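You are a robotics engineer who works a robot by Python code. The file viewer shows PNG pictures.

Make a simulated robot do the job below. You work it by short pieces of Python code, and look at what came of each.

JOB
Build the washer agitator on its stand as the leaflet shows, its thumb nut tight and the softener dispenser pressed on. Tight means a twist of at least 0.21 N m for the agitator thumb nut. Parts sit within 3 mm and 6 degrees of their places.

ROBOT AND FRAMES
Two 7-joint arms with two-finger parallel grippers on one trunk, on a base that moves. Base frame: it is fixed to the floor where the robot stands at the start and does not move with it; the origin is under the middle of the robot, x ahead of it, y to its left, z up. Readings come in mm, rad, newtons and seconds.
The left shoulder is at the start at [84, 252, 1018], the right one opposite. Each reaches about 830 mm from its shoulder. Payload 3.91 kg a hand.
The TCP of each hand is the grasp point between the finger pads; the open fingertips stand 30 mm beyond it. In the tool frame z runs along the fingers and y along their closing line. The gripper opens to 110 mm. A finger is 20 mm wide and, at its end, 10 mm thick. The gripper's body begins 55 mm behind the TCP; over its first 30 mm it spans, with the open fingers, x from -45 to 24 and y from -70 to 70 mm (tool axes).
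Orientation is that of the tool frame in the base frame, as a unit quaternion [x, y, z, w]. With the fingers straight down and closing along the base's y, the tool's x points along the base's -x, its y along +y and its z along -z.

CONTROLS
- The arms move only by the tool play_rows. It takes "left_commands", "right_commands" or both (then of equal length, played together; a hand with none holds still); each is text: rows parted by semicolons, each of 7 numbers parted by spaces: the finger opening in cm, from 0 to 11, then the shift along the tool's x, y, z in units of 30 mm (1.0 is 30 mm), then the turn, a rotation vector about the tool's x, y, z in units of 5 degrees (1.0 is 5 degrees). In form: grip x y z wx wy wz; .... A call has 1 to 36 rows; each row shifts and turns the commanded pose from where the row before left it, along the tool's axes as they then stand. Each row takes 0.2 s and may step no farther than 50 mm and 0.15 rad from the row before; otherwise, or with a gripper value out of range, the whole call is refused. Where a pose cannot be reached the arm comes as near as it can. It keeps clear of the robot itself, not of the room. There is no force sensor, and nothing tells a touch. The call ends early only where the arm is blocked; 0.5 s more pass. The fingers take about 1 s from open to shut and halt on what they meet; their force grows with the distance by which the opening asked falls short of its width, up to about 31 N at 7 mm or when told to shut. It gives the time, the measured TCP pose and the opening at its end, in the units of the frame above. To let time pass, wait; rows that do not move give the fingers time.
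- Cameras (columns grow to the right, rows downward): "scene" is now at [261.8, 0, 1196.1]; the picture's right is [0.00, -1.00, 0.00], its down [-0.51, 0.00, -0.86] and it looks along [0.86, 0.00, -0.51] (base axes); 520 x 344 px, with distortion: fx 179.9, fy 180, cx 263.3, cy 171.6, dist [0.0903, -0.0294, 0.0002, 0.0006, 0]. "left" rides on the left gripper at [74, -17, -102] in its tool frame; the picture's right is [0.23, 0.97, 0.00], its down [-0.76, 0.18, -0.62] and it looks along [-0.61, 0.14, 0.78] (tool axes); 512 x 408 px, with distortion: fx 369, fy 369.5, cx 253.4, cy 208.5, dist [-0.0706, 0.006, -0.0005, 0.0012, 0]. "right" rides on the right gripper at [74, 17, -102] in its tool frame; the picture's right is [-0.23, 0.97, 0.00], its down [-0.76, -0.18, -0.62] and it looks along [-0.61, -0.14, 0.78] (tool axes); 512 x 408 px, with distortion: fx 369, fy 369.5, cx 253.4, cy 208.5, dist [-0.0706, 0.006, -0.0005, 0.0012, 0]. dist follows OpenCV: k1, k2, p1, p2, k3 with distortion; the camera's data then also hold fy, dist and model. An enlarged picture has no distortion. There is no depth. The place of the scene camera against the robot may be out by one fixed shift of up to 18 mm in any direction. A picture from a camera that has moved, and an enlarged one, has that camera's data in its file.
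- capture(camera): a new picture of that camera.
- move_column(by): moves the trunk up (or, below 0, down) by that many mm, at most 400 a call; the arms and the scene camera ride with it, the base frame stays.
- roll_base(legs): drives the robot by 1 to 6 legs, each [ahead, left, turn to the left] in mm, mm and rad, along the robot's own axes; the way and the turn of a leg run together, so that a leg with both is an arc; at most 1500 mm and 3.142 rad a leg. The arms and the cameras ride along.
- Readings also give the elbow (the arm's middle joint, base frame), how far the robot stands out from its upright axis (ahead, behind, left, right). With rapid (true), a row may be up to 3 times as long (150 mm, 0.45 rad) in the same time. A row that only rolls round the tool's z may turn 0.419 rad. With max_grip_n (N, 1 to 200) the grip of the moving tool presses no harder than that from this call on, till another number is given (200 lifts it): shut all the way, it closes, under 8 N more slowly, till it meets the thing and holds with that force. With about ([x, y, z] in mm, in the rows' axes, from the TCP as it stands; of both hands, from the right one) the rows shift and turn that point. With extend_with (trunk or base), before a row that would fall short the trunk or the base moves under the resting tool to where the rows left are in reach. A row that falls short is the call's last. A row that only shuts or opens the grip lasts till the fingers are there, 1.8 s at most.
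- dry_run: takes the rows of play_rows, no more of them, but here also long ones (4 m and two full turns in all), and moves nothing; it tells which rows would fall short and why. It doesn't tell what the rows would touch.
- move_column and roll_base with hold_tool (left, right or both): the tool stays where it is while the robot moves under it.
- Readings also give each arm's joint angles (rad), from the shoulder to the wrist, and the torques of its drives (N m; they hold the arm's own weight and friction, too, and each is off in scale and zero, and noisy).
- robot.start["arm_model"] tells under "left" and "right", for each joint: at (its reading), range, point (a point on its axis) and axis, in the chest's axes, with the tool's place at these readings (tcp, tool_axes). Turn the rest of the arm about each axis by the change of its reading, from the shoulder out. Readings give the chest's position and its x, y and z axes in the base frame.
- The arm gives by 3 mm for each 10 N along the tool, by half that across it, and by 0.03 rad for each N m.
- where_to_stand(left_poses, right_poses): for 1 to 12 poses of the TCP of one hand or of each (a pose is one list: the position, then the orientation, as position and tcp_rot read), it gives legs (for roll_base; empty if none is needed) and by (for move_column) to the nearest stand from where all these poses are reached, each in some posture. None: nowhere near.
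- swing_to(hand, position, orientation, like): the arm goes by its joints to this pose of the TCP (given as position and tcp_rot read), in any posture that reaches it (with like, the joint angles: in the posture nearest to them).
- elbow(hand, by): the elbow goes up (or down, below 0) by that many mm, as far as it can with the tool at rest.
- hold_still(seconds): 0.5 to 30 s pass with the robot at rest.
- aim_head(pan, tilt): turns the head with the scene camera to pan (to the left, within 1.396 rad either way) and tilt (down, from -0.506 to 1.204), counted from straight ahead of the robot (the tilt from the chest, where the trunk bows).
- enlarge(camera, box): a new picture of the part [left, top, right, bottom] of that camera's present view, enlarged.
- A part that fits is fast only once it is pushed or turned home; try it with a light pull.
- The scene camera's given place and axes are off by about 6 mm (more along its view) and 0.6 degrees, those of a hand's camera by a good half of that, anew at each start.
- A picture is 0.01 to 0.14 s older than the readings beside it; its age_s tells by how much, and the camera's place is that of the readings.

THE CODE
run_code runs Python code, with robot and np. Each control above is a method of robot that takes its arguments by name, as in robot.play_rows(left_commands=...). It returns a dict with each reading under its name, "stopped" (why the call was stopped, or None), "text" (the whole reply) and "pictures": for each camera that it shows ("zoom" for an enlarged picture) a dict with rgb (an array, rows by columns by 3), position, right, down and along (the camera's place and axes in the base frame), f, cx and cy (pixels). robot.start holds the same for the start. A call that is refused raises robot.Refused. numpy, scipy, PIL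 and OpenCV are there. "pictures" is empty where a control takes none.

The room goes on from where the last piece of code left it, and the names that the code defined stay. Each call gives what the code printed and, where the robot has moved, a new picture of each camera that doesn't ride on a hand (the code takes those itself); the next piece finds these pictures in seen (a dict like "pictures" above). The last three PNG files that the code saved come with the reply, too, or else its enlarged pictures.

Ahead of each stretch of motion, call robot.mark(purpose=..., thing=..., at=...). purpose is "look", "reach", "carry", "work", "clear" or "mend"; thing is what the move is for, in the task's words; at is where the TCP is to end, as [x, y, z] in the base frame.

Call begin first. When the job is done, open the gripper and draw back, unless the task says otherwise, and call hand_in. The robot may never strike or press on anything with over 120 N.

Request:
begin()

```text
The code runs in /workdir/runs/start0.
clock: 0.0
left_position: [481.1, 127.8, 1035.9]
left_tcp_rot: [0.0, 1.0, 0.0, 0.0]
left_gripper_width: 110.2
left_joint angles: [2.37, 0.496, -1.185, 1.712, 1.829, -2.011, 1.307]
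left_joint torques: [15.83, -0.34, 7.77, -0.83, 0.01, 0.05, 0.17]
left_elbow: [381.1, 385.2, 1086.4]
right_position: [328.8, -159.4, 1066.6]
right_tcp_rot: [0.001, 1.0, 0.0, 0.0]
right_gripper_width: 109.9
right_joint angles: [2.45, 0.637, -0.995, 2.164, -0.922, 2.011, -1.398]
right_joint torques: [8.55, -1.74, 4.18, -3.82, 0.09, 0.09, -0.01]
right_elbow: [352.0, -428.9, 1108.8]
trunk travel left (down, up): [-278.0, 236.0]
robot x, y, heading: [1.4, -0.4, -0.003]
stands out: [527.0, 318.0, 460.0, 506.0]
chest position: [68.0, -0.1, 1029.7]
chest axes: [[0.8218, 0.0, -0.5698], [0.0, 1.0, 0.0], [0.5698, 0.0, 0.8218]]
head pan, tilt: [0.0, 0.531]
at 0 s; pictures: scene
```

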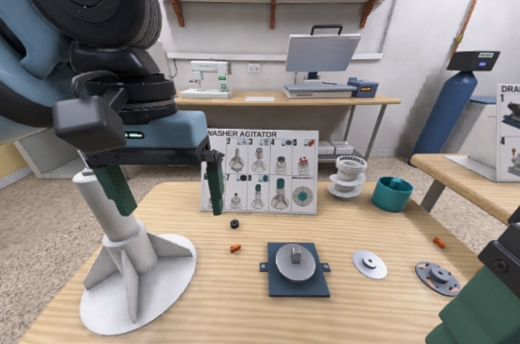

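```python
from PIL import Image
import cv2, json
print(robot.start.keys())
print(robot.start['text'] if 'text' in robot.start else '')
p=robot.start['pictures']['scene']
print({k:v for k,v in p.items() if k!='rgb'})
r=robot.enlarge(camera='scene',box=[195,122,325,220])
z=r['pictures']['zoom']
print(z['rgb'].shape,{k:v for k,v in z.items() if k!='rgb'})
print(robot.start['arm_model'])
```

```text
dict_keys(['stopped', 'text', 'clock', 'left_position', 'left_tcp_rot', 'left_gripper_width', 'left_joint angles', 'left_joint torques', 'left_elbow', 'right_position', 'right_tcp_rot', 'right_gripper_width', 'right_joint angles', 'right_joint torques', 'right_elbow', 'trunk travel left (down, up)', 'robot x, y, heading', 'stands out', 'chest position', 'chest axes', 'head pan, tilt', 'pictures', 'arm_model'])
clock: 0.0
left_position: [481.1, 127.8, 1035.9]
left_tcp_rot: [0.0, 1.0, 0.0, 0.0]
left_gripper_width: 110.2
left_joint angles: [2.37, 0.496, -1.185, 1.712, 1.829, -2.011, 1.307]
left_joint torques: [15.83, -0.34, 7.77, -0.83, 0.01, 0.05, 0.17]
left_elbow: [381.1, 385.2, 1086.4]
right_position: [328.8, -159.4, 1066.6]
right_tcp_rot: [0.001, 1.0, 0.0, 0.0]
right_gripper_width: 109.9
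right_joint angles: [2.45, 0.637, -0.995, 2.164, -0.922, 2.011, -1.398]
right_joint torques: [8.55, -1.74, 4.18, -3.82, 0.09, 0.09, -0.01]
right_elbow: [352.0, -428.9, 1108.8]
trunk travel left (down, up): [-278.0, 236.0]
robot x, y, heading: [1.4, -0.4, -0.003]
stands out: [527.0, 318.0, 460.0, 506.0]
chest position: [68.0, -0.1, 1029.7]
chest axes: [[0.8218, 0.0, -0.5698], [0.0, 1.0, 0.0], [0.5698, 0.0, 0.8218]]
head pan, tilt: [0.0, 0.531]
{'position': array([ 261.8,    0. , 1196.1]), 'right': array([ 0., -1.,  0.]), 'down': array([-0.5067,  0.    , -0.8621]), 'along': array([ 0.8621,  0.    , -0.5067]), 'f': 179.9, 'cx': 263.3, 'cy': 171.6, 'fy': 180.0, 'dist': array([ 0.0903, -0.0294,  0.0002,  0.0006,  0.    ]), 'model': 'radial', 'age_s': 0.045}
(347, 520, 3) {'position': array([ 261.8,    0. , 1196.1]), 'right': array([ 0., -1.,  0.]), 'down': array([-0.5067,  0.    , -0.8621]), 'along': array([ 0.8621,  0.    , -0.5067]), 'f': 640.7, 'cx': 271.4, 'cy': 175.5, 'age_s': 0.045}
{'left': {'at': [2.37051, 0.49637, -1.18595, 1.71182, 1.82911, -2.0101, 1.30743], 'range': [[-1.15192, 2.96706], [-0.40143, 2.56563], [-2.56563, 2.56563], [0.03491, 2.51327], [-2.86234, 2.86234], [-2.00713, 2.00713], [-3.00197, 3.00197]], 'point': [[20.0, 182.0, 0.0], [20.0, 252.0, 0.0], [81.2, 299.5, 63.0], [225.1, 386.0, 227.2], [238.7, 310.8, 296.0], [228.6, 128.3, 397.0], [260.0, 128.3, 351.8]], 'axis': [[0.0, -1.0, 0.0], [-0.7172, 0.0, 0.6969], [-0.6128, -0.4762, -0.6307], [0.7893, -0.3302, -0.5176], [0.0483, 0.8739, -0.4838], [-0.7935, -0.2607, -0.55], [-0.5696, -0.0002, 0.8219]], 'slides': [False, False, False, False, False, False, False], 'tcp': [336.9, 128.3, 240.9], 'tool_axes': [[-0.8219, -0.0004, -0.5696], [-0.0004, 1.0, -0.0001], [0.5696, 0.0002, -0.8219]]}, 'right': {'at': [2.44992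, 0.6367, -0.99554, 2.16456, -0.92136, 2.00975, -1.39766], 'range': [[-1.15192, 2.96706], [-0.40143, 2.56563], [-2.56563, 2.56563], [0.03491, 2.51327], [-2.86234, 2.86234], [-2.00713, 2.00713], [-3.00197, 3.00197]], 'point': [[20.0, -182.0, 0.0], [20.0, -252.0, 0.0], [71.2, -311.4, 61.8], [187.7, -429.6, 228.0], [162.3, -345.4, 281.2], [84.9, -159.1, 335.5], [116.3, -159.2, 290.3]], 'axis': [[0.0, -1.0, 0.0], [0.7701, 0.0, -0.6379], [0.5129, -0.5946, 0.6192], [-0.8525, -0.4375, 0.2861], [-0.3705, 0.8918, 0.2597], [-0.8092, -0.1726, -0.5616], [0.5703, -0.0005, -0.8215]], 'slides': [False, False, False, False, False, False, False], 'tcp': [193.3, -159.2, 179.4], 'tool_axes': [[-0.8215, -0.0003, -0.5703], [0.0, 1.0, -0.0006], [0.5703, -0.0005, -0.8215]]}}
at 0 s; pictures: 002_zoom.png
```

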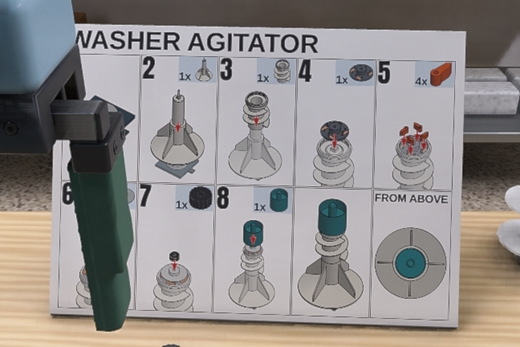

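```python
import os
def up(img,s=2):
    return np.array(Image.fromarray(img).resize((int(img.shape[1]*s),int(img.shape[0]*s)),Image.LANCZOS))
def zoom(cam,box,name=None,s=2):
    r=robot.enlarge(camera=cam,box=[int(b) for b in box])
    z=r['pictures']['zoom']
    if name: Image.fromarray(up(z['rgb'],s)).save(name)
    return z
z1=zoom('scene',[200,132,265,176],'a.png')
z2=zoom('scene',[258,132,323,176],'b.png')
z3=zoom('scene',[200,170,265,214],'c.png')
```

```text
at 0 s; pictures: a.png, b.png, c.png
```

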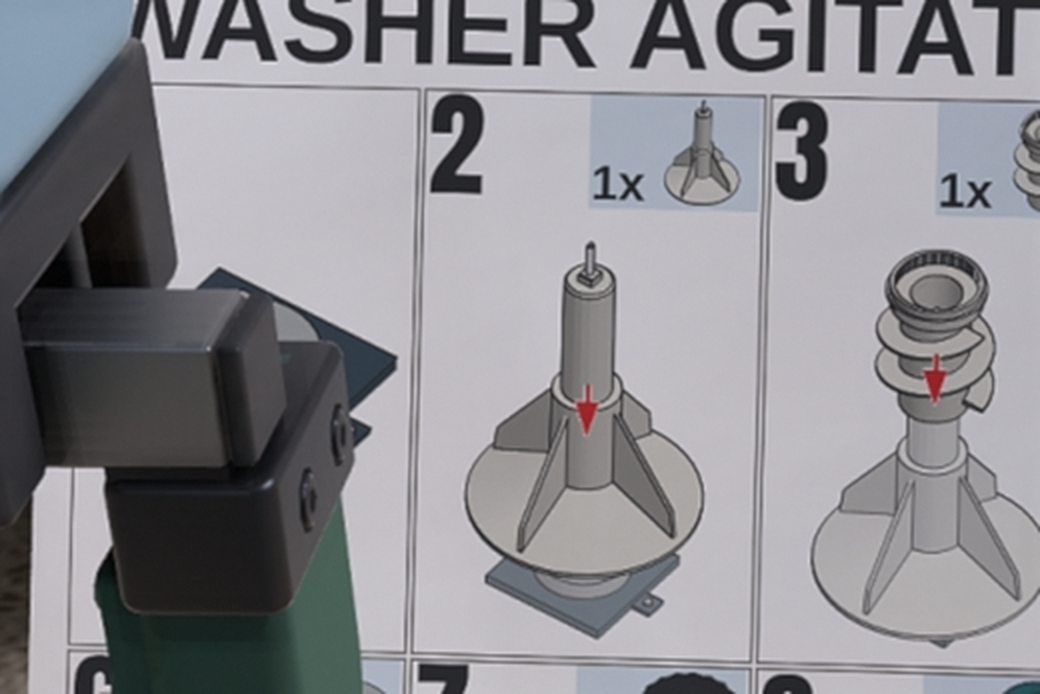

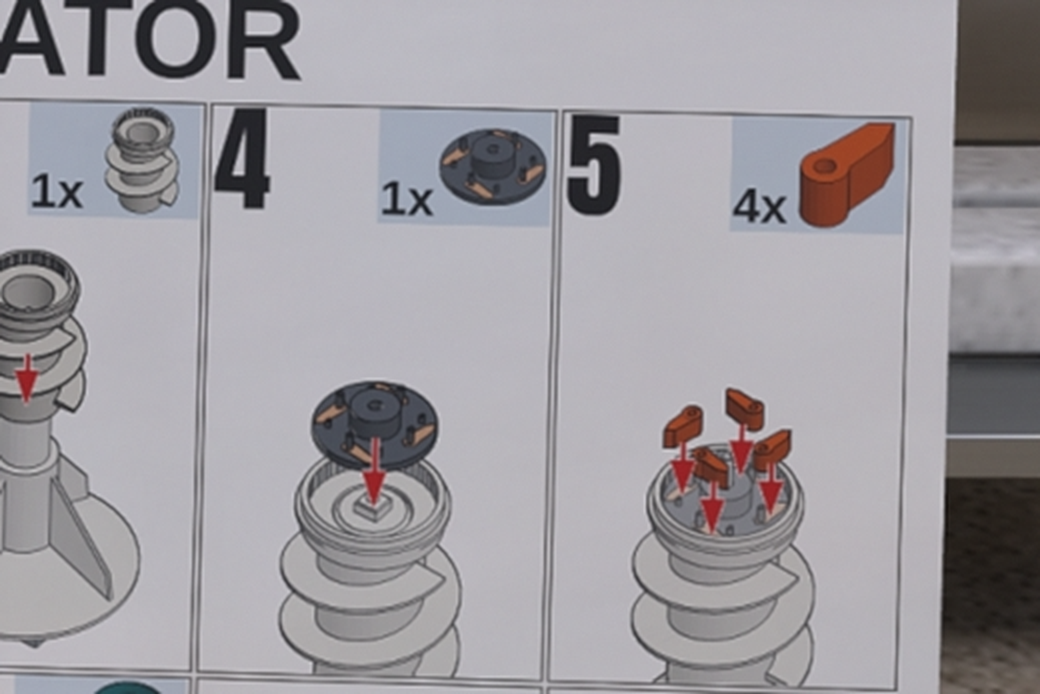

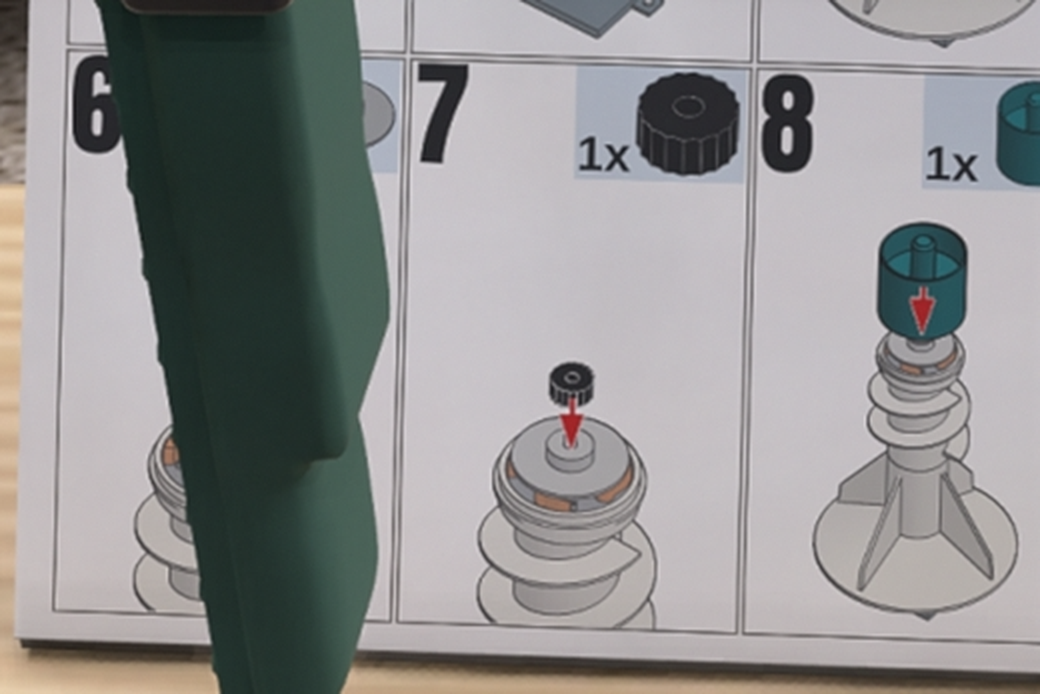

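```python
z1=zoom('scene',[258,172,323,216],'a.png')
z2=zoom('scene',[320,140,430,220],'b.png')
z3=zoom('scene',[340,225,480,310],'c.png')
```

```text
at 0 s; pictures: a.png, b.png, c.png
```

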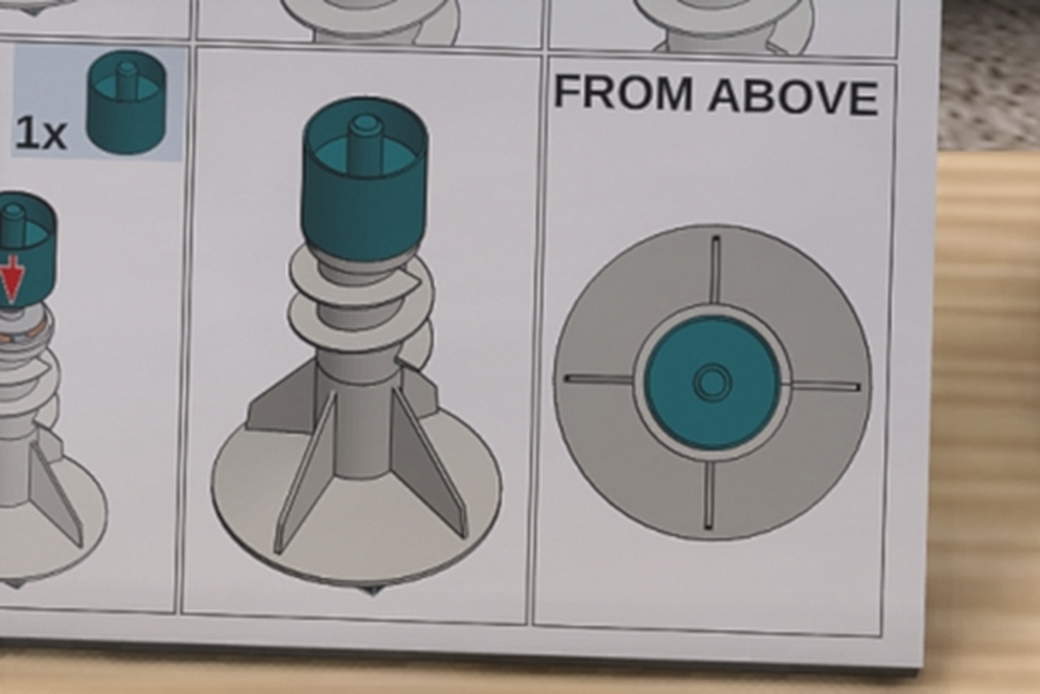

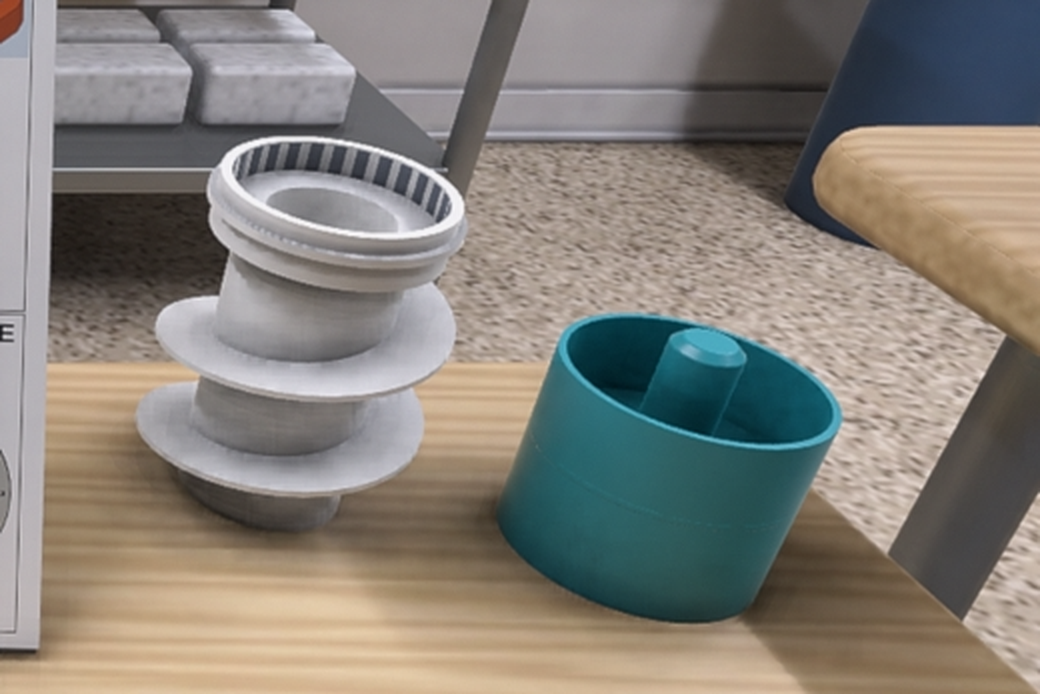

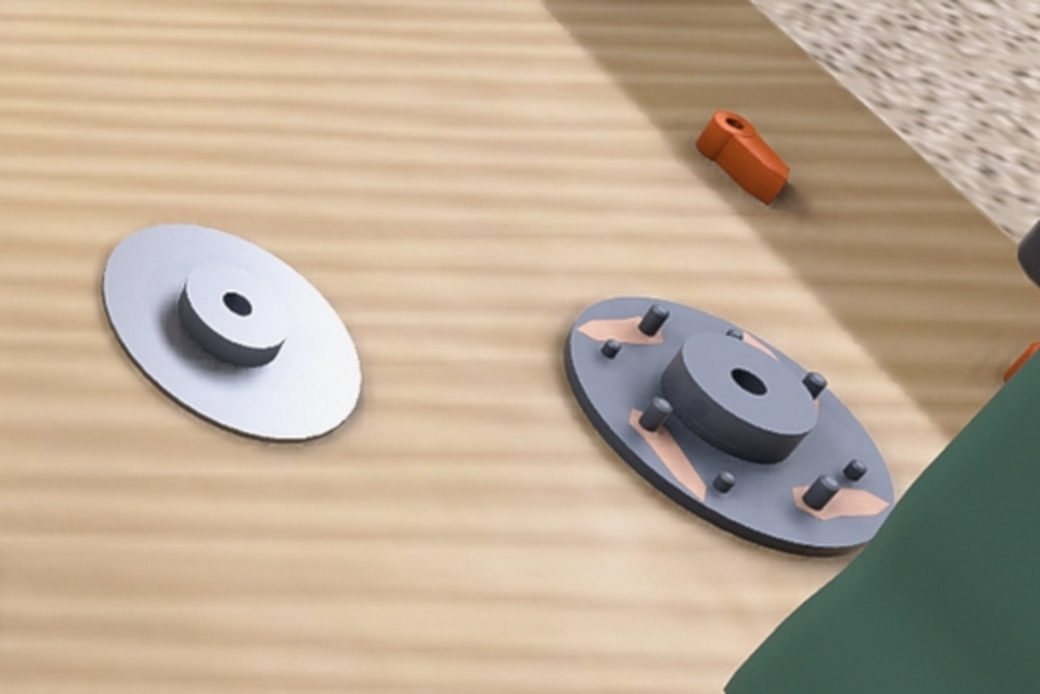

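```python
z2=zoom('scene',[215,205,345,305],'b.png')
l=robot.capture(camera='left')['pictures']['left']
r=robot.capture(camera='right')['pictures']['right']
Image.fromarray(up(l['rgb'])).save('l.png');Image.fromarray(up(r['rgb'])).save('r.png')
print({k:v for k,v in l.items() if k!='rgb'})
print({k:v for k,v in r.items() if k!='rgb'})
```

```text
{'position': array([ 408.6,  110.2, 1137.4]), 'right': array([-0.2276,  0.9738,  0.001 ]), 'down': array([0.7619, 0.1775, 0.623 ]), 'along': array([ 0.6065,  0.1426, -0.7823]), 'f': 369.0, 'cx': 253.4, 'cy': 208.5, 'fy': 369.5, 'dist': array([-0.0706,  0.006 , -0.0005,  0.0012,  0.    ]), 'model': 'radial', 'age_s': 0.031}
{'position': array([ 255.6, -142.6, 1169. ]), 'right': array([ 2.254e-01,  9.743e-01, -3.000e-04]), 'down': array([ 0.7612, -0.1759,  0.6242]), 'along': array([ 0.6081, -0.1409, -0.7812]), 'f': 369.0, 'cx': 253.4, 'cy': 208.5, 'fy': 369.5, 'dist': array([-0.0706,  0.006 , -0.0005,  0.0012,  0.    ]), 'model': 'radial', 'age_s': 0.032}
at 0 s; pictures: b.png, l.png, r.png
```

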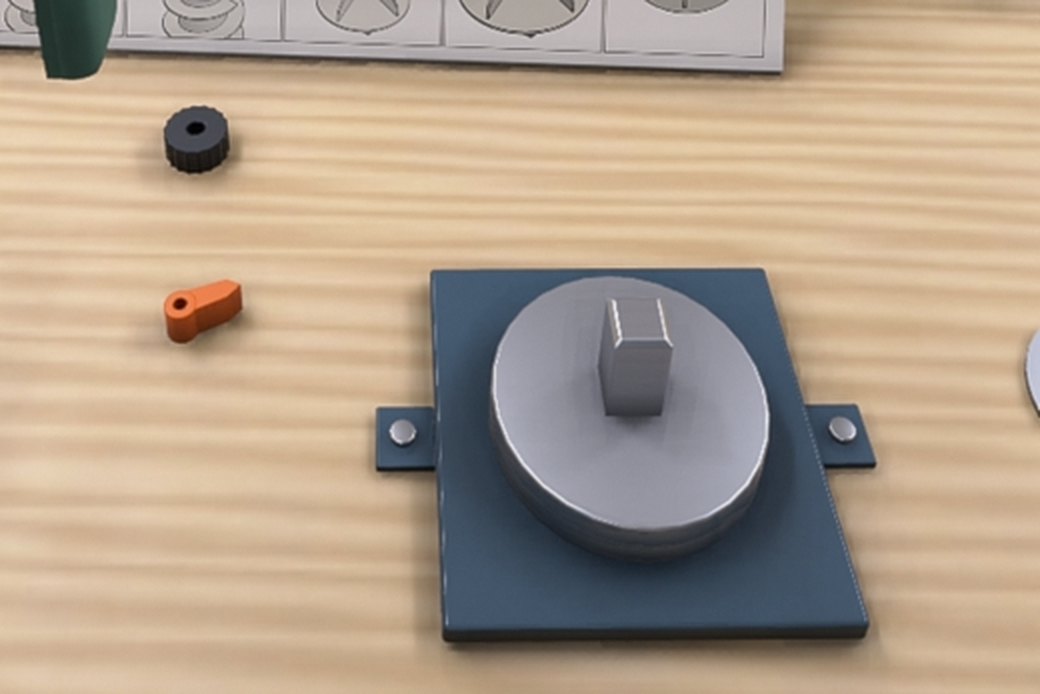

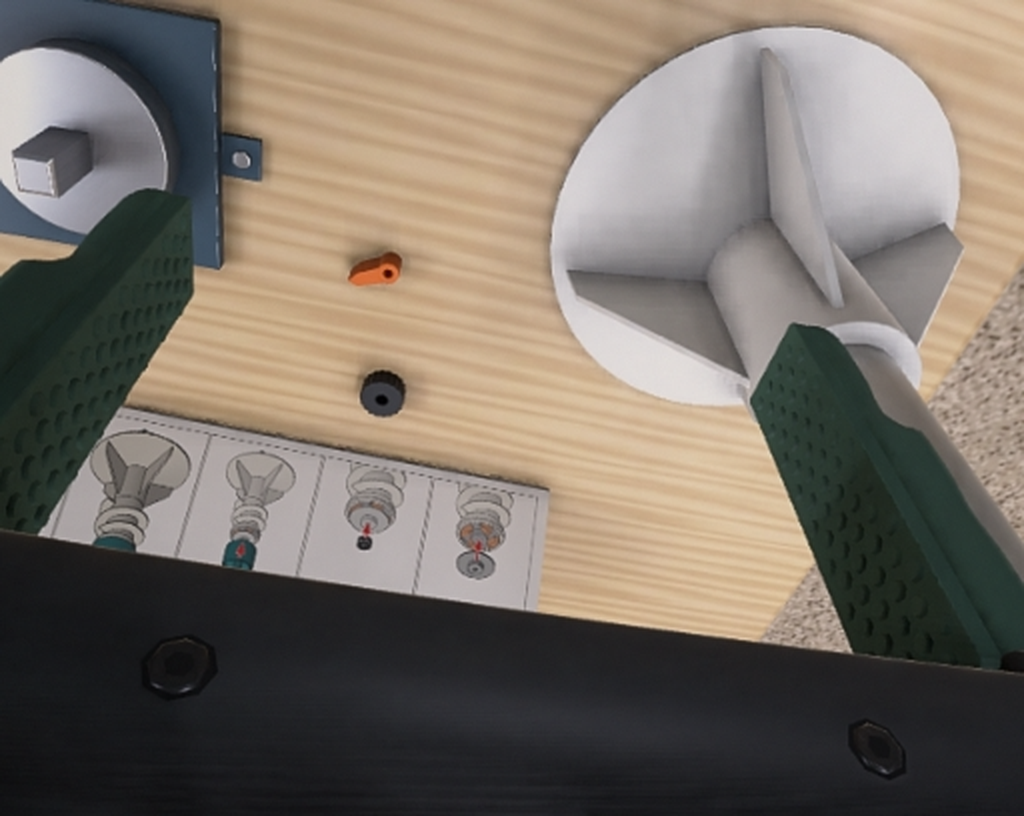

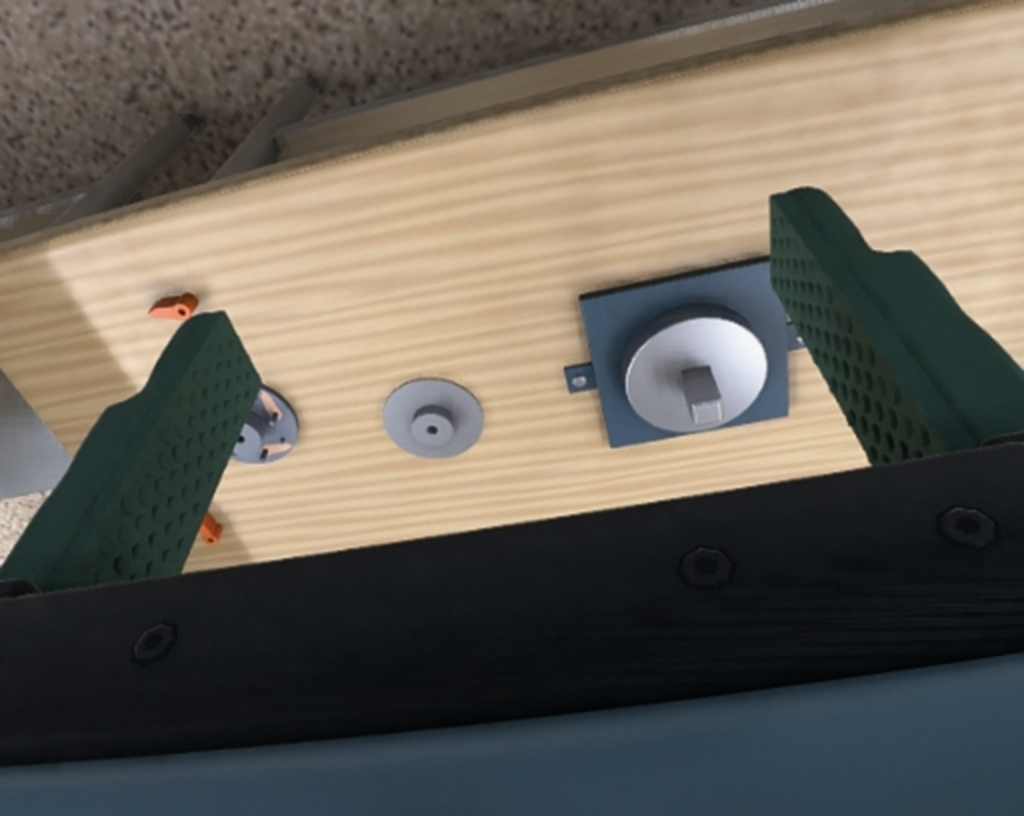

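```python
from scipy.spatial.transform import Rotation as Rot
from scipy.optimize import least_squares
np.set_printoptions(precision=2,suppress=True,linewidth=160)
def camR(p): return np.array([p['right'],p['down'],p['along']],float).T
def orth(M):
    U,_,Vt=np.linalg.svd(M); return U@Vt
def Kof(p): return np.array([[p['f'],0,p['cx']],[0,p.get('fy',p['f']),p['cy']],[0,0,1.]])
def dof(p): return np.array(p.get('dist',np.zeros(5)),float)
def ray(p,u,v):
    x=cv2.undistortPointsIter(np.array([[[u,v]]],float),Kof(p),dof(p),None,None,(3,100,1e-9))[0,0]
    d=orth(camR(p))@np.array([x[0],x[1],1.]); return np.array(p['position'],float),d/np.linalg.norm(d)
def proj(p,X):
    X=np.atleast_2d(np.array(X,float)); Y=(X-p['position'])@orth(camR(p))
    uv,_=cv2.projectPoints(Y,np.zeros(3),np.zeros(3),Kof(p),dof(p)); return uv[:,0,:]
def onz(p,u,v,z):
    o,d=ray(p,u,v); return o+d*(z-o[2])/d[2]
def tri(*obs):
    A=np.zeros((3,3));b=np.zeros(3);rs=[]
    for p,u,v in obs:
        o,d=ray(p,u,v);M=np.eye(3)-np.outer(d,d);A+=M;b+=M@o;rs.append((o,M))
    X=np.linalg.solve(A,b); return X,[round(float(np.linalg.norm(M@(X-o))),2) for o,M in rs]
def h(u,v,s=2): return ((u+.5)/s-.5,(v+.5)/s-.5)
S0=robot.start['pictures']['scene']; L0=l; R0=r; Zs=z2; Zc=z3
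print('peg top',tri((Zs,*h(638,319)),(L0,*h(34,177)),(R0,*h(707,411))))
print('bolt L',tri((Zs,*h(402,431)),(L0,*h(241,159))))
print('bolt R',tri((Zs,*h(842,429)),(R0,*h(580,381))))
print('nut',tri((Zs,*h(196,127)),(L0,*h(381,399))))
print('dog',tri((Zs,*h(179,303)),(L0,*h(388,273))))
print('cover',tri((Zc,*h(237,303)),(R0,*h(431,429))))
print('cam',tri((Zc,*h(748,381)),(R0,*h(241,439))))
print('plate corner FL',tri((Zs,*h(431,270)),(L0,*h(220,267))))
print('plate corner NL',tri((Zs,*h(444,629)),(L0,*h(217,22))))
print('plate corner FR',tri((Zs,*h(764,268)),(R0,*h(612,446))))
print('plate corner NR',tri((Zs,*h(867,625)),(R0,*h(581,298))))
```

```text
peg top (array([574.9 , -84.53, 788.43]), [9.49, 8.82, 2.63])
bolt L (array([580.86,  -3.9 , 706.74]), [8.15, 8.15])
bolt R (array([ 550.31, -159.43,  754.77]), [6.32, 6.32])
nut (array([727.56,  98.51, 721.54]), [6.71, 6.71])
dog (array([630.01,  91.36, 718.81]), [7.56, 7.56])
cover (array([ 553.81, -265.19,  775.04]), [5.26, 5.26])
cam (array([ 505.11, -373.12,  812.5 ]), [5.71, 5.71])
plate corner FL (array([653.87, -15.8 , 710.27]), [7.33, 7.33])
plate corner NL (array([508.86, -19.22, 704.03]), [8.25, 8.25])
plate corner FR (array([ 616.5 , -146.81,  754.83]), [4.08, 4.08])
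plate corner NR (array([ 484.88, -147.91,  756.35]), [7.09, 7.09])
at 0 s; pictures: none, as the robot has not moved
```

```python
ZL1=zoom('left',[0,0,170,140],'a.png')
ZR1=zoom('right',[270,115,420,235],'b.png')
ZS1=zoom('scene',[250,232,340,302],'c.png')
for z in (ZL1,ZR1,ZS1): print(z['rgb'].shape,z['f'],z['cx'],z['cy'])
```

```text
(410, 512, 3) 991.5 731.3 594.4
(410, 512, 3) 1235.9 -55.6 318.8
(347, 520, 3) 936.3 99.3 -307.1
at 0 s; pictures: a.png, b.png, c.png
```

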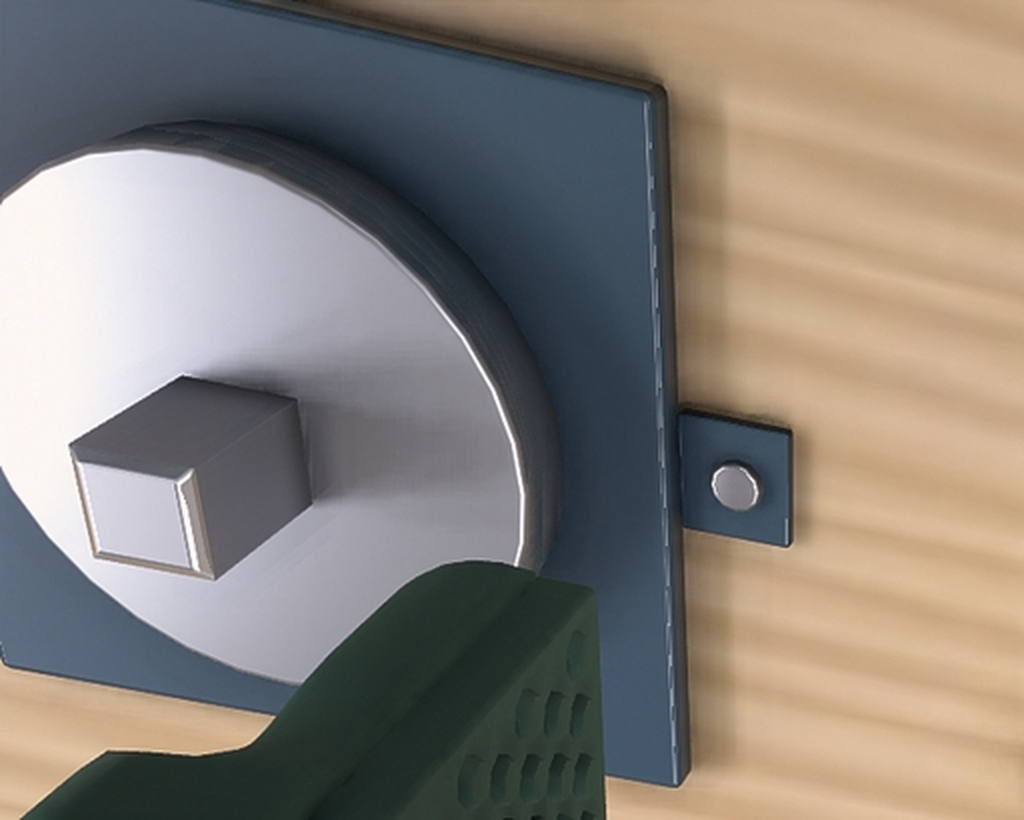

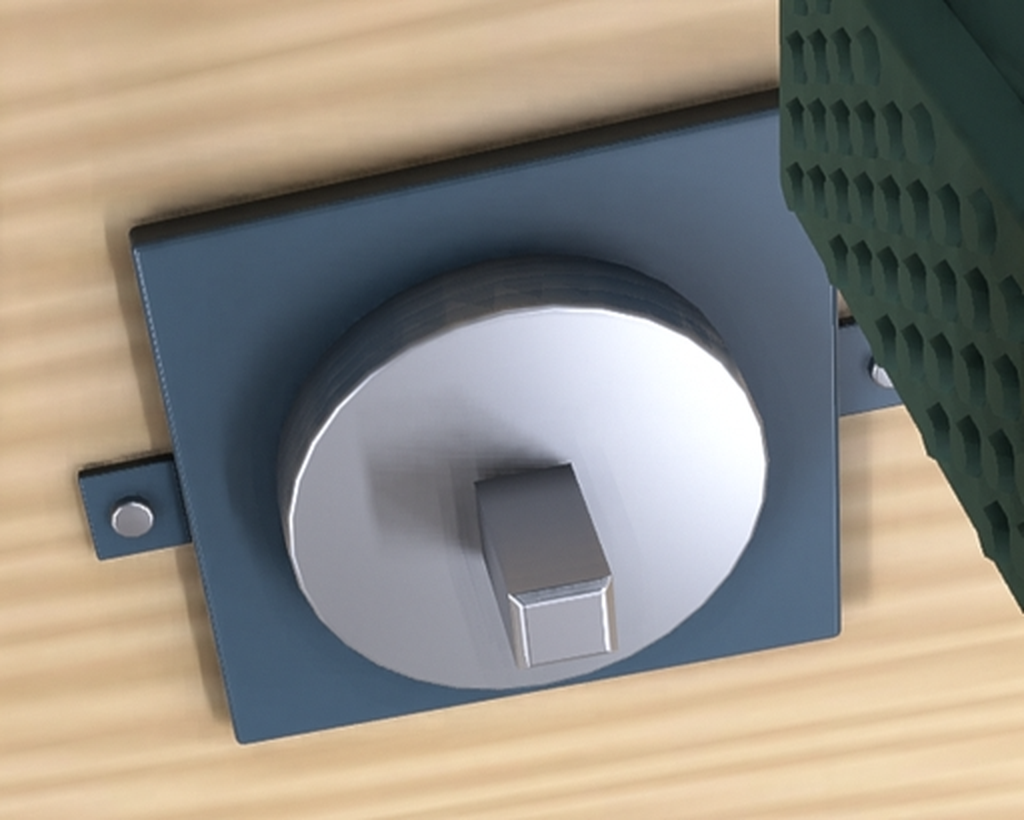

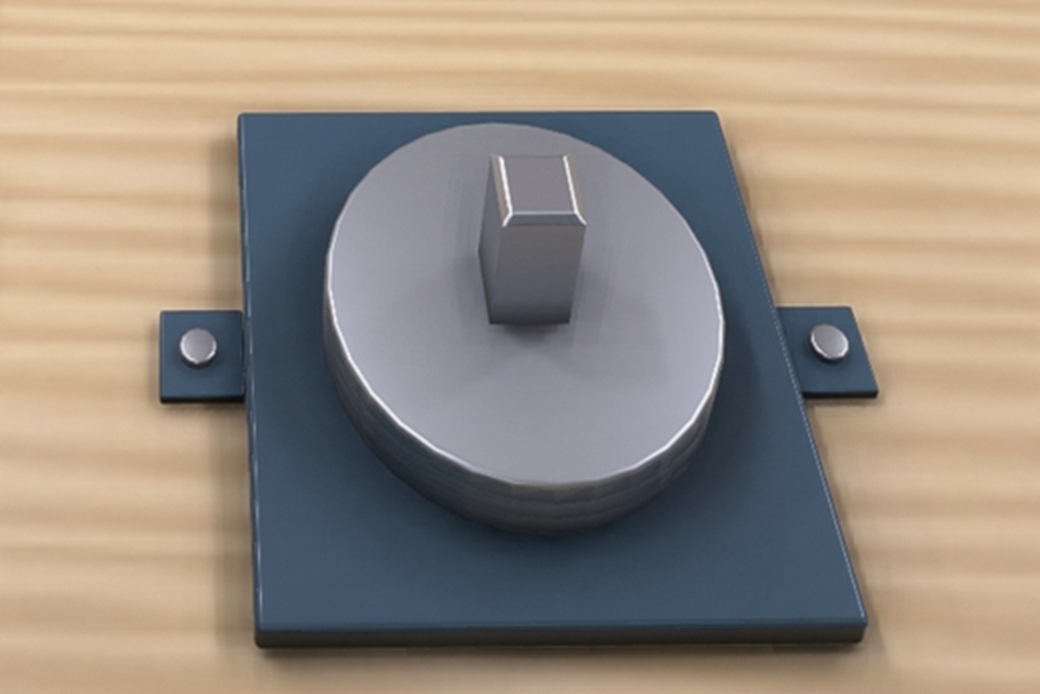

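```python
ZS2=zoom('scene',[55,160,235,340],'a.png')
ZL2=zoom('left',[262,0,512,215],'b.png')
ZS3=zoom('scene',[400,215,520,330],'c.png')
```

```text
at 0 s; pictures: a.png, b.png, c.png
```

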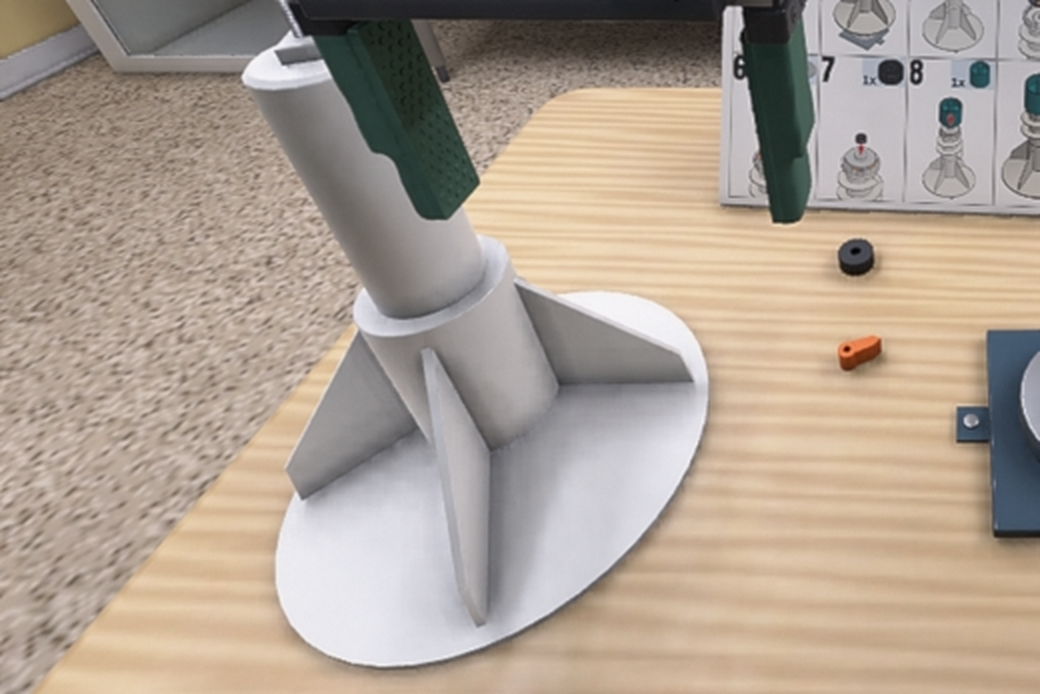

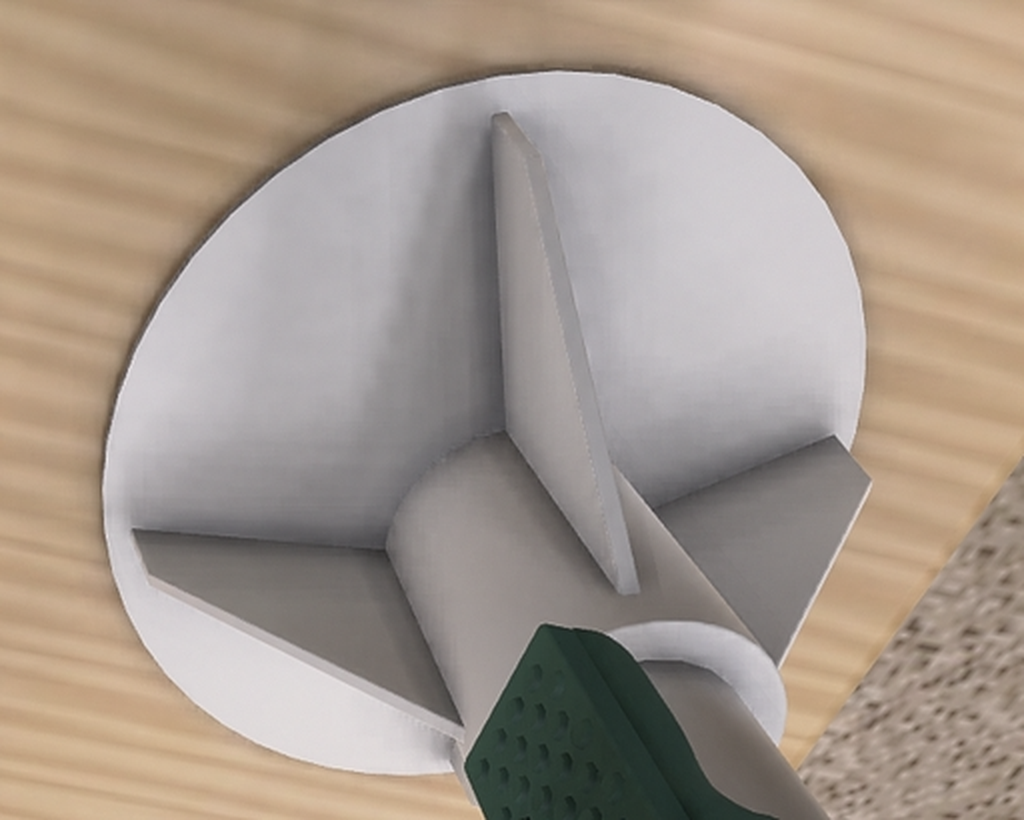

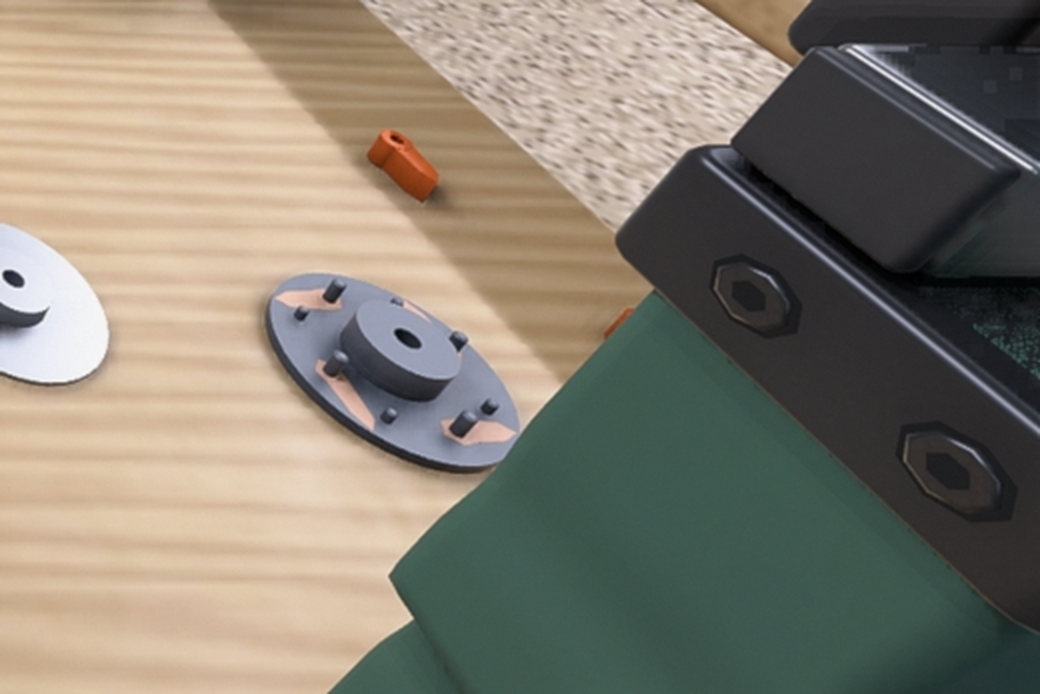

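```python
for p in (S0,Zs,Zc,ZS1,ZS2,ZS3): p['cam']='scene'
for p in (L0,ZL1,ZL2): p['cam']='left'
for p in (R0,ZR1): p['cam']='right'
CAL={'scene':np.zeros(9),'left':np.zeros(6),'right':np.zeros(6)}
def cor(p,cal=None):
    cal=cal or CAL
    c=cal[p['cam']]; R=orth(camR(p)); pos=np.array(p['position'],float)+R@c[:3]
    if p['cam']=='scene': pos=pos+c[6:9]
    R2=R@Rot.from_rotvec(c[3:6]/1000).as_matrix()
    q=dict(p); q.update(position=pos,right=R2[:,0],down=R2[:,1],along=R2[:,2]); return q
OBS=[]
def ob(name,p,u,v,sig=1.0,s=2): OBS.append((name,p,*h(u,v,s),sig))
ob('pegtop',ZL1,137,515);ob('pegtop',ZR1,565,627);ob('pegtop',ZS1,539,184)
ob('pegNL',ZL1,297,399);ob('pegNL',ZR1,570,465);ob('pegNL',ZS1,491,323)
ob('pegNR',ZL1,185,377);ob('pegNR',ZR1,476,482);ob('pegNR',ZS1,570,323)
ob('boltL',ZL1,735,487);ob('boltL',ZS1,198,346);ob('boltR',ZR1,132,520);ob('boltR',ZS1,829,342)
ob('FL',ZL1,678,785,2);ob('FL',ZR1,838,634,2);ob('FL',ZS1,240,114,2)
ob('FR',ZL1,3,665,2);ob('FR',ZR1,238,742,2);ob('FR',ZS1,717,112,2)
ob('NL',ZL1,652,94,2);ob('NL',ZS1,256,629,2);ob('NR',ZR1,133,246,2);ob('NR',ZS1,866,623,2)
ob('nut',Zs,196,127,.7);ob('nut',L0,381,399,.5);ob('dog1',Zs,179,303,.7);ob('dog1',L0,388,273,.5)
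ob('cover',Zc,237,303);ob('cover',R0,431,429,.5);ob('cam',Zc,748,381);ob('cam',R0,241,439,.7)
ob('finA',ZS2,692,381);ob('finA',ZL2,133,529);ob('finA_in',ZS2,559,385,1.5);ob('finA_in',ZL2,387,549,1.5)
ob('finB',ZS2,485,624,1.5);ob('finB',ZL2,494,116,1.5);ob('finB_in',ZS2,491,452,1.5);ob('finB_in',ZL2,507,431,1.5)
ob('finC',ZS2,302,499);ob('finC',ZL2,835,435);ob('finCt',ZS2,286,468);ob('finCt',ZL2,871,483)
LEVEL=[('FL','FR'),('FL','NL'),('FL','NR'),('boltL','boltR'),('pegNL','pegNR'),('finA','finB'),('finA','finC'),('finA_in','finB_in')]
EXTRA=[]
def BA(verbose=True):
    names=sorted({o[0] for o in OBS}); idx={n:i for i,n in enumerate(names)}
    X0=[]
    for n in names:
        oo=[(cor(o[1]),o[2],o[3]) for o in OBS if o[0]==n]
        X0.append(tri(*oo)[0] if len(oo)>1 else PTS[n])
    pics={id(o[1]):o[1] for o in OBS}
    def unpack(x): return {'scene':x[:9],'left':x[9:15],'right':x[15:21]},x[21:].reshape(-1,3)
    pri=np.r_[[4,4,7,7,7,7,8,8,8],[2.2,2.2,3.5,4,4,4],[2.2,2.2,3.5,4,4,4]]
    def f(x):
        cal,X=unpack(x); cp={k:cor(p,cal) for k,p in pics.items()}
        r=[x[:21]/pri]
        for n,p,u,v,s in OBS: r.append((proj(cp[id(p)],X[idx[n]])[0]-[u,v])/s)
        r.append([(X[idx[a],2]-X[idx[b],2])/0.3 for a,b in LEVEL])
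        P={n:X[i] for n,i in idx.items()}
        for e in EXTRA: r.append(np.atleast_1d(e(P,cal)))
        return np.concatenate(r)
    s=least_squares(f,np.r_[CAL['scene'],CAL['left'],CAL['right'],np.ravel(X0)])
    cal,X=unpack(s.x); C=np.linalg.inv(s.jac.T@s.jac); sd=np.sqrt(np.diag(C))
    CAL.update(cal); PTS.update({n:X[i] for n,i in idx.items()})
    if verbose:
        print('cost',s.cost,len(s.fun)); print(CAL); print(sd[:21])
        for n,i in idx.items():
            print(n,X[i],sd[21+3*i:24+3*i],[np.round(proj(cor(o[1]),X[i])[0]-o[2:4],1).tolist() for o in OBS if o[0]==n])
PTS={}
BA()
```

```text
cost 9.838935074850383 115
{'scene': array([ 0.24, -1.2 ,  9.33,  1.83, -6.  , -4.99, 12.94, -0.96, -2.03]), 'left': array([ 0.43, -2.  ,  2.69,  1.14, -0.05,  5.62]), 'right': array([-0.14,  1.41, -4.37, -2.87,  0.67, -1.33])}
[3.63 3.63 5.43 4.99 4.55 3.26 5.27 4.31 4.62 2.04 1.91 2.93 3.56 3.47 3.12 2.16 1.83 2.8  3.32 3.72 3.09]
FL [643.57 -11.16 736.15] [5.33 2.16 6.82] [[-0.4, -0.1], [0.9, 0.4], [0.6, 0.4]]
FR [ 645.8  -148.8   736.15] [5.39 3.02 6.83] [[0.8, -1.0], [-0.4, 1.1], [0.2, -0.2]]
NL [505.7  -13.16 736.16] [3.53 2.07 6.83] [[0.4, 0.4], [0.6, 0.5]]
NR [ 508.5  -150.75  736.14] [3.65 2.9  6.83] [[0.2, -0.4], [0.3, -0.4]]
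boltL [574.61   0.61 733.87] [4.31 2.05 6.75] [[0.2, -0.2], [0.3, -0.2]]
boltR [ 577.31 -162.22  733.87] [4.45 3.   6.75] [[0.1, -0.6], [0.2, -0.6]]
cam [ 556.1  -417.19  756.32] [ 6.83  8.8  10.15] [[-0.0, 0.0], [-0.0, 0.0]]
cover [ 593.34 -280.73  738.38] [5.86 4.93 8.24] [[-0.2, 0.7], [-0.0, 0.4]]
dog1 [618.84  89.3  746.92] [5.04 2.49 6.93] [[-0.0, 0.0], [-0.0, 0.0]]
finA [597.84 192.5  739.07] [5.06 3.7  7.91] [[0.3, 0.1], [0.2, 0.0]]
finA_in [572.33 263.34 770.27] [5.31 5.35 9.01] [[-0.2, 0.3], [-0.1, 0.1]]
finB [457.56 253.88 739.06] [3.11 4.6  7.91] [[-0.4, -0.7], [-0.1, -0.3]]
finB_in [529.24 282.21 770.27] [4.46 5.71 9.01] [[-0.6, -0.0], [-0.3, 0.0]]
finC [518.01 398.11 739.07] [3.95 7.22 7.92] [[0.1, 0.3], [0.0, 0.1]]
finCt [521.73 398.4  765.38] [4.43 8.42 9.31] [[-0.1, -0.0], [-0.0, -0.0]]
nut [712.01  96.29 746.33] [6.8  2.67 7.39] [[-0.2, 0.3], [-0.2, 0.2]]
pegNL [566.48 -71.66 757.08] [4.16 2.21 6.29] [[-0.3, 0.3], [0.0, -0.7], [-0.1, -0.3]]
pegNR [566.69 -90.93 757.09] [4.17 2.33 6.29] [[-0.1, -0.3], [-0.4, -0.1], [-0.6, -0.4]]
pegtop [576.08 -81.46 796.59] [4.2  2.24 5.7 ] [[0.2, -0.1], [0.1, 0.7], [0.3, 0.6]]
at 0 s; pictures: none, as the robot has not moved
```

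```python
def Z(cam,box):
    z=robot.enlarge(camera=cam,box=[int(round(b)) for b in box])['pictures']['zoom']; z['cam']=cam; return z
def gam(img,g=0.6): return (255*(img/255.)**g).astype(np.uint8)
def save(name,img,s=2): Image.fromarray(up(img,s)).save(name)
FL1=Z('left',[30,80,140,168]);FL2=Z('left',[350,145,460,233])
FR1=Z('right',[52,145,162,233]);FR2=Z('right',[360,80,470,168])
FS1=Z('scene',[95,180,155,220]);FS2=Z('scene',[185,180,245,220])
save('a.png',gam(np.hstack([FL1['rgb'],FL2['rgb']])),1.5)
save('b.png',gam(np.hstack([FR1['rgb'],FR2['rgb']])),1.5)
save('c.png',gam(np.hstack([FS1['rgb'],FS2['rgb']])),1.5)
print(FL1['rgb'].shape,FS1['rgb'].shape)
```

```text
(410, 512, 3) (347, 520, 3)
at 0 s; pictures: a.png, b.png, c.png
```

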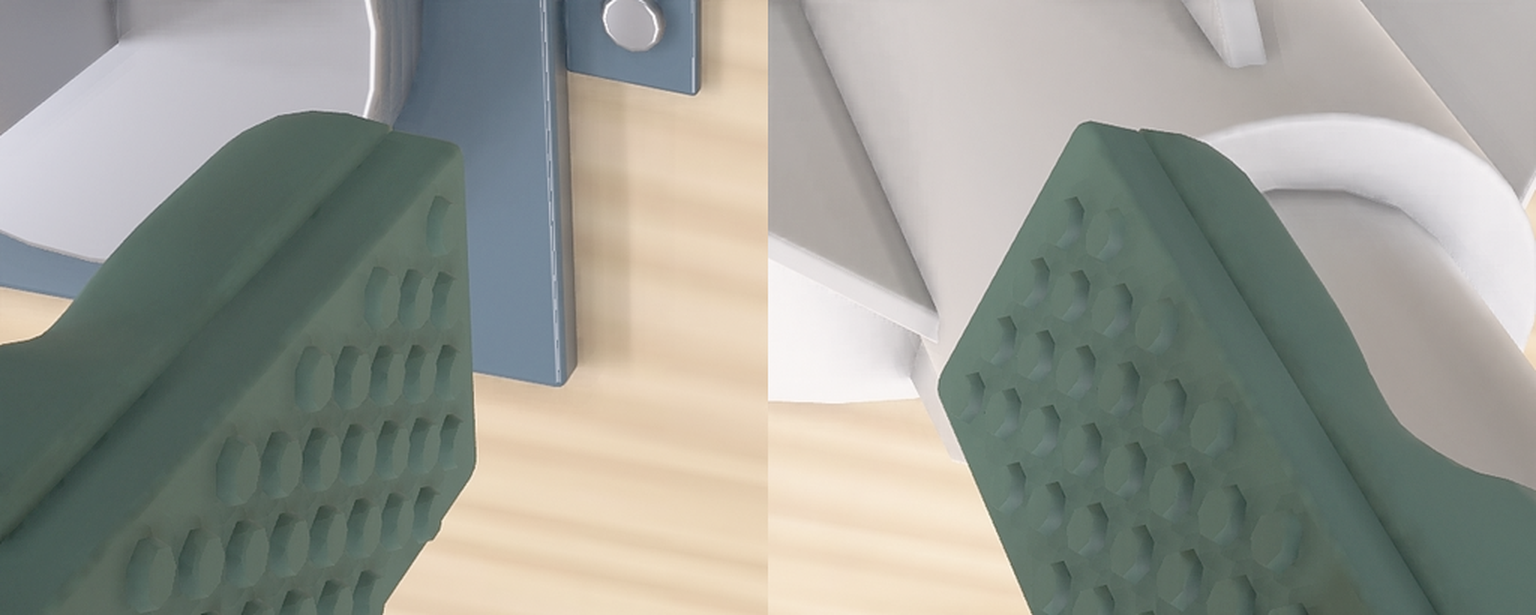

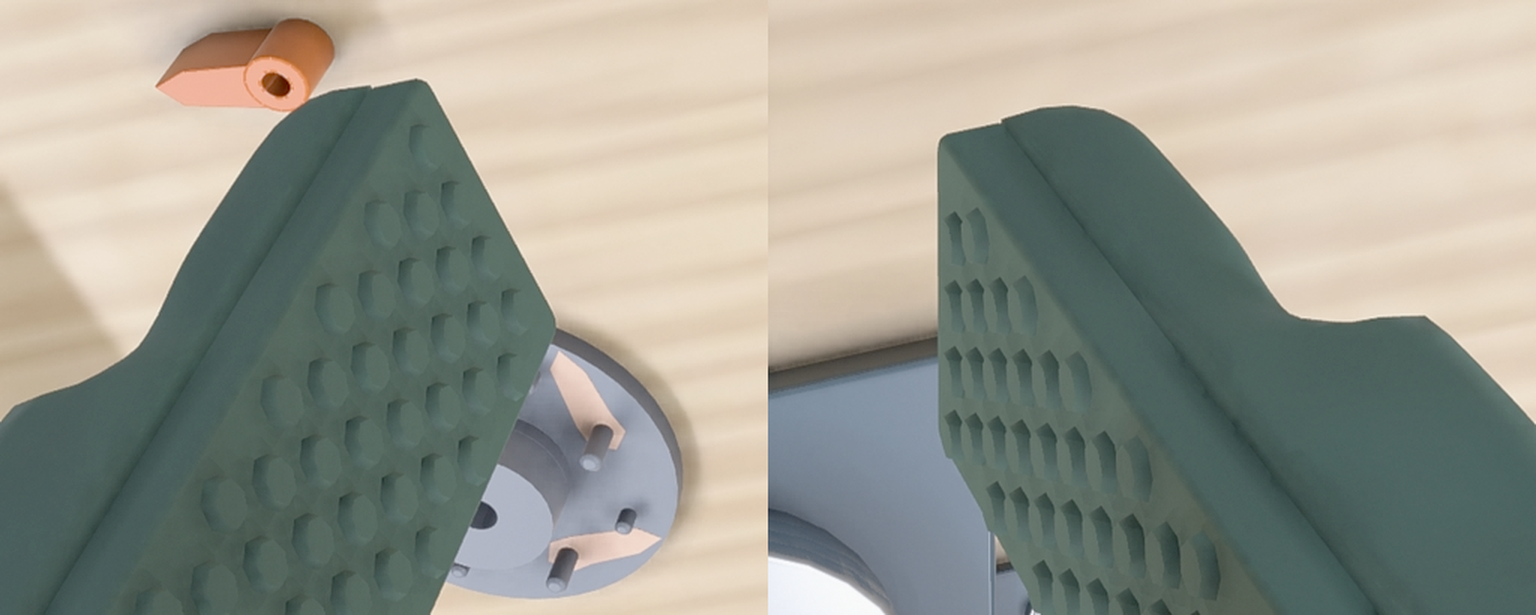

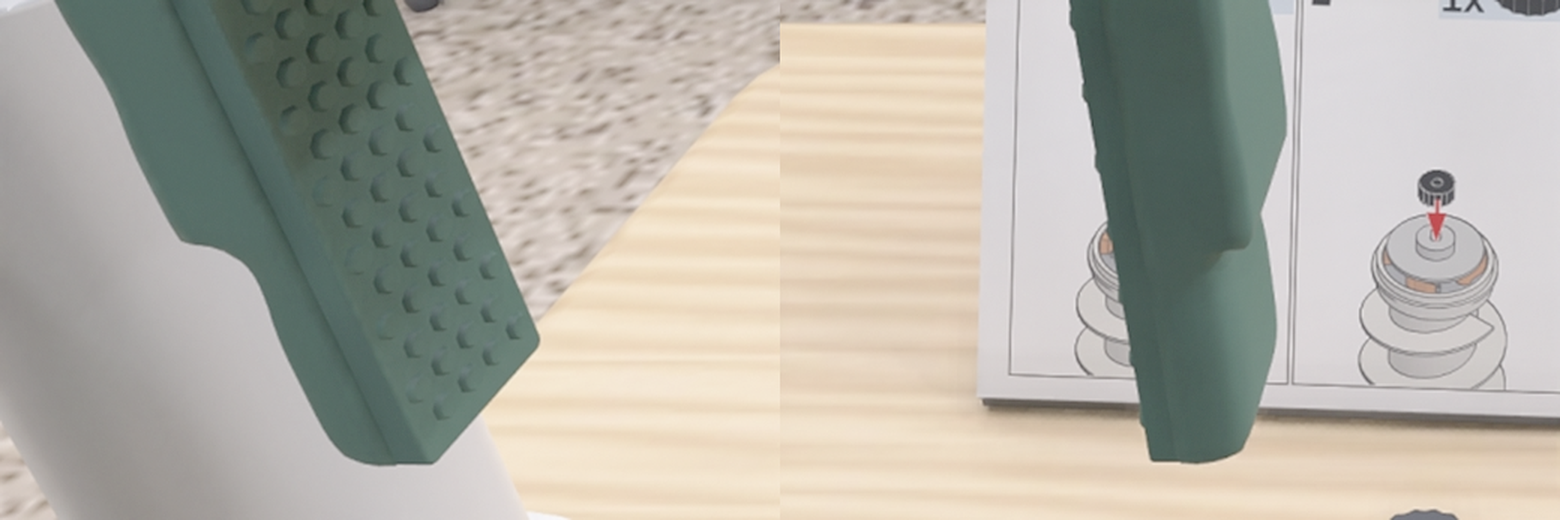

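```python
rr=robot.capture(camera='left'); print(rr['text']); print({k:v for k,v in rr.items() if k not in('text','pictures')})
ST=robot.start
def pose(st,hand): return np.array(st[hand+'_position'],float),Rot.from_quat(st[hand+'_tcp_rot']).as_matrix()
for hand,p in (('left',L0),('right',R0)):
    t,R=pose(ST,hand); print(hand,R.T@(p['position']-t)); print(np.round(R.T@camR(p),4).T.tolist())
```

```text
taken
{'stopped': None, 'taken': ''}
left [  72.5  -17.6 -101.5]
[[0.2276, 0.9738, -0.001], [-0.7619, 0.1775, -0.623], [-0.6065, 0.1426, 0.7823]]
right [  73.23   16.65 -102.4 ]
[[-0.2235, 0.9747, 0.0003], [-0.7616, -0.1744, -0.6242], [-0.6084, -0.1397, 0.7812]]
at 0 s; pictures: none, as the robot has not moved
```

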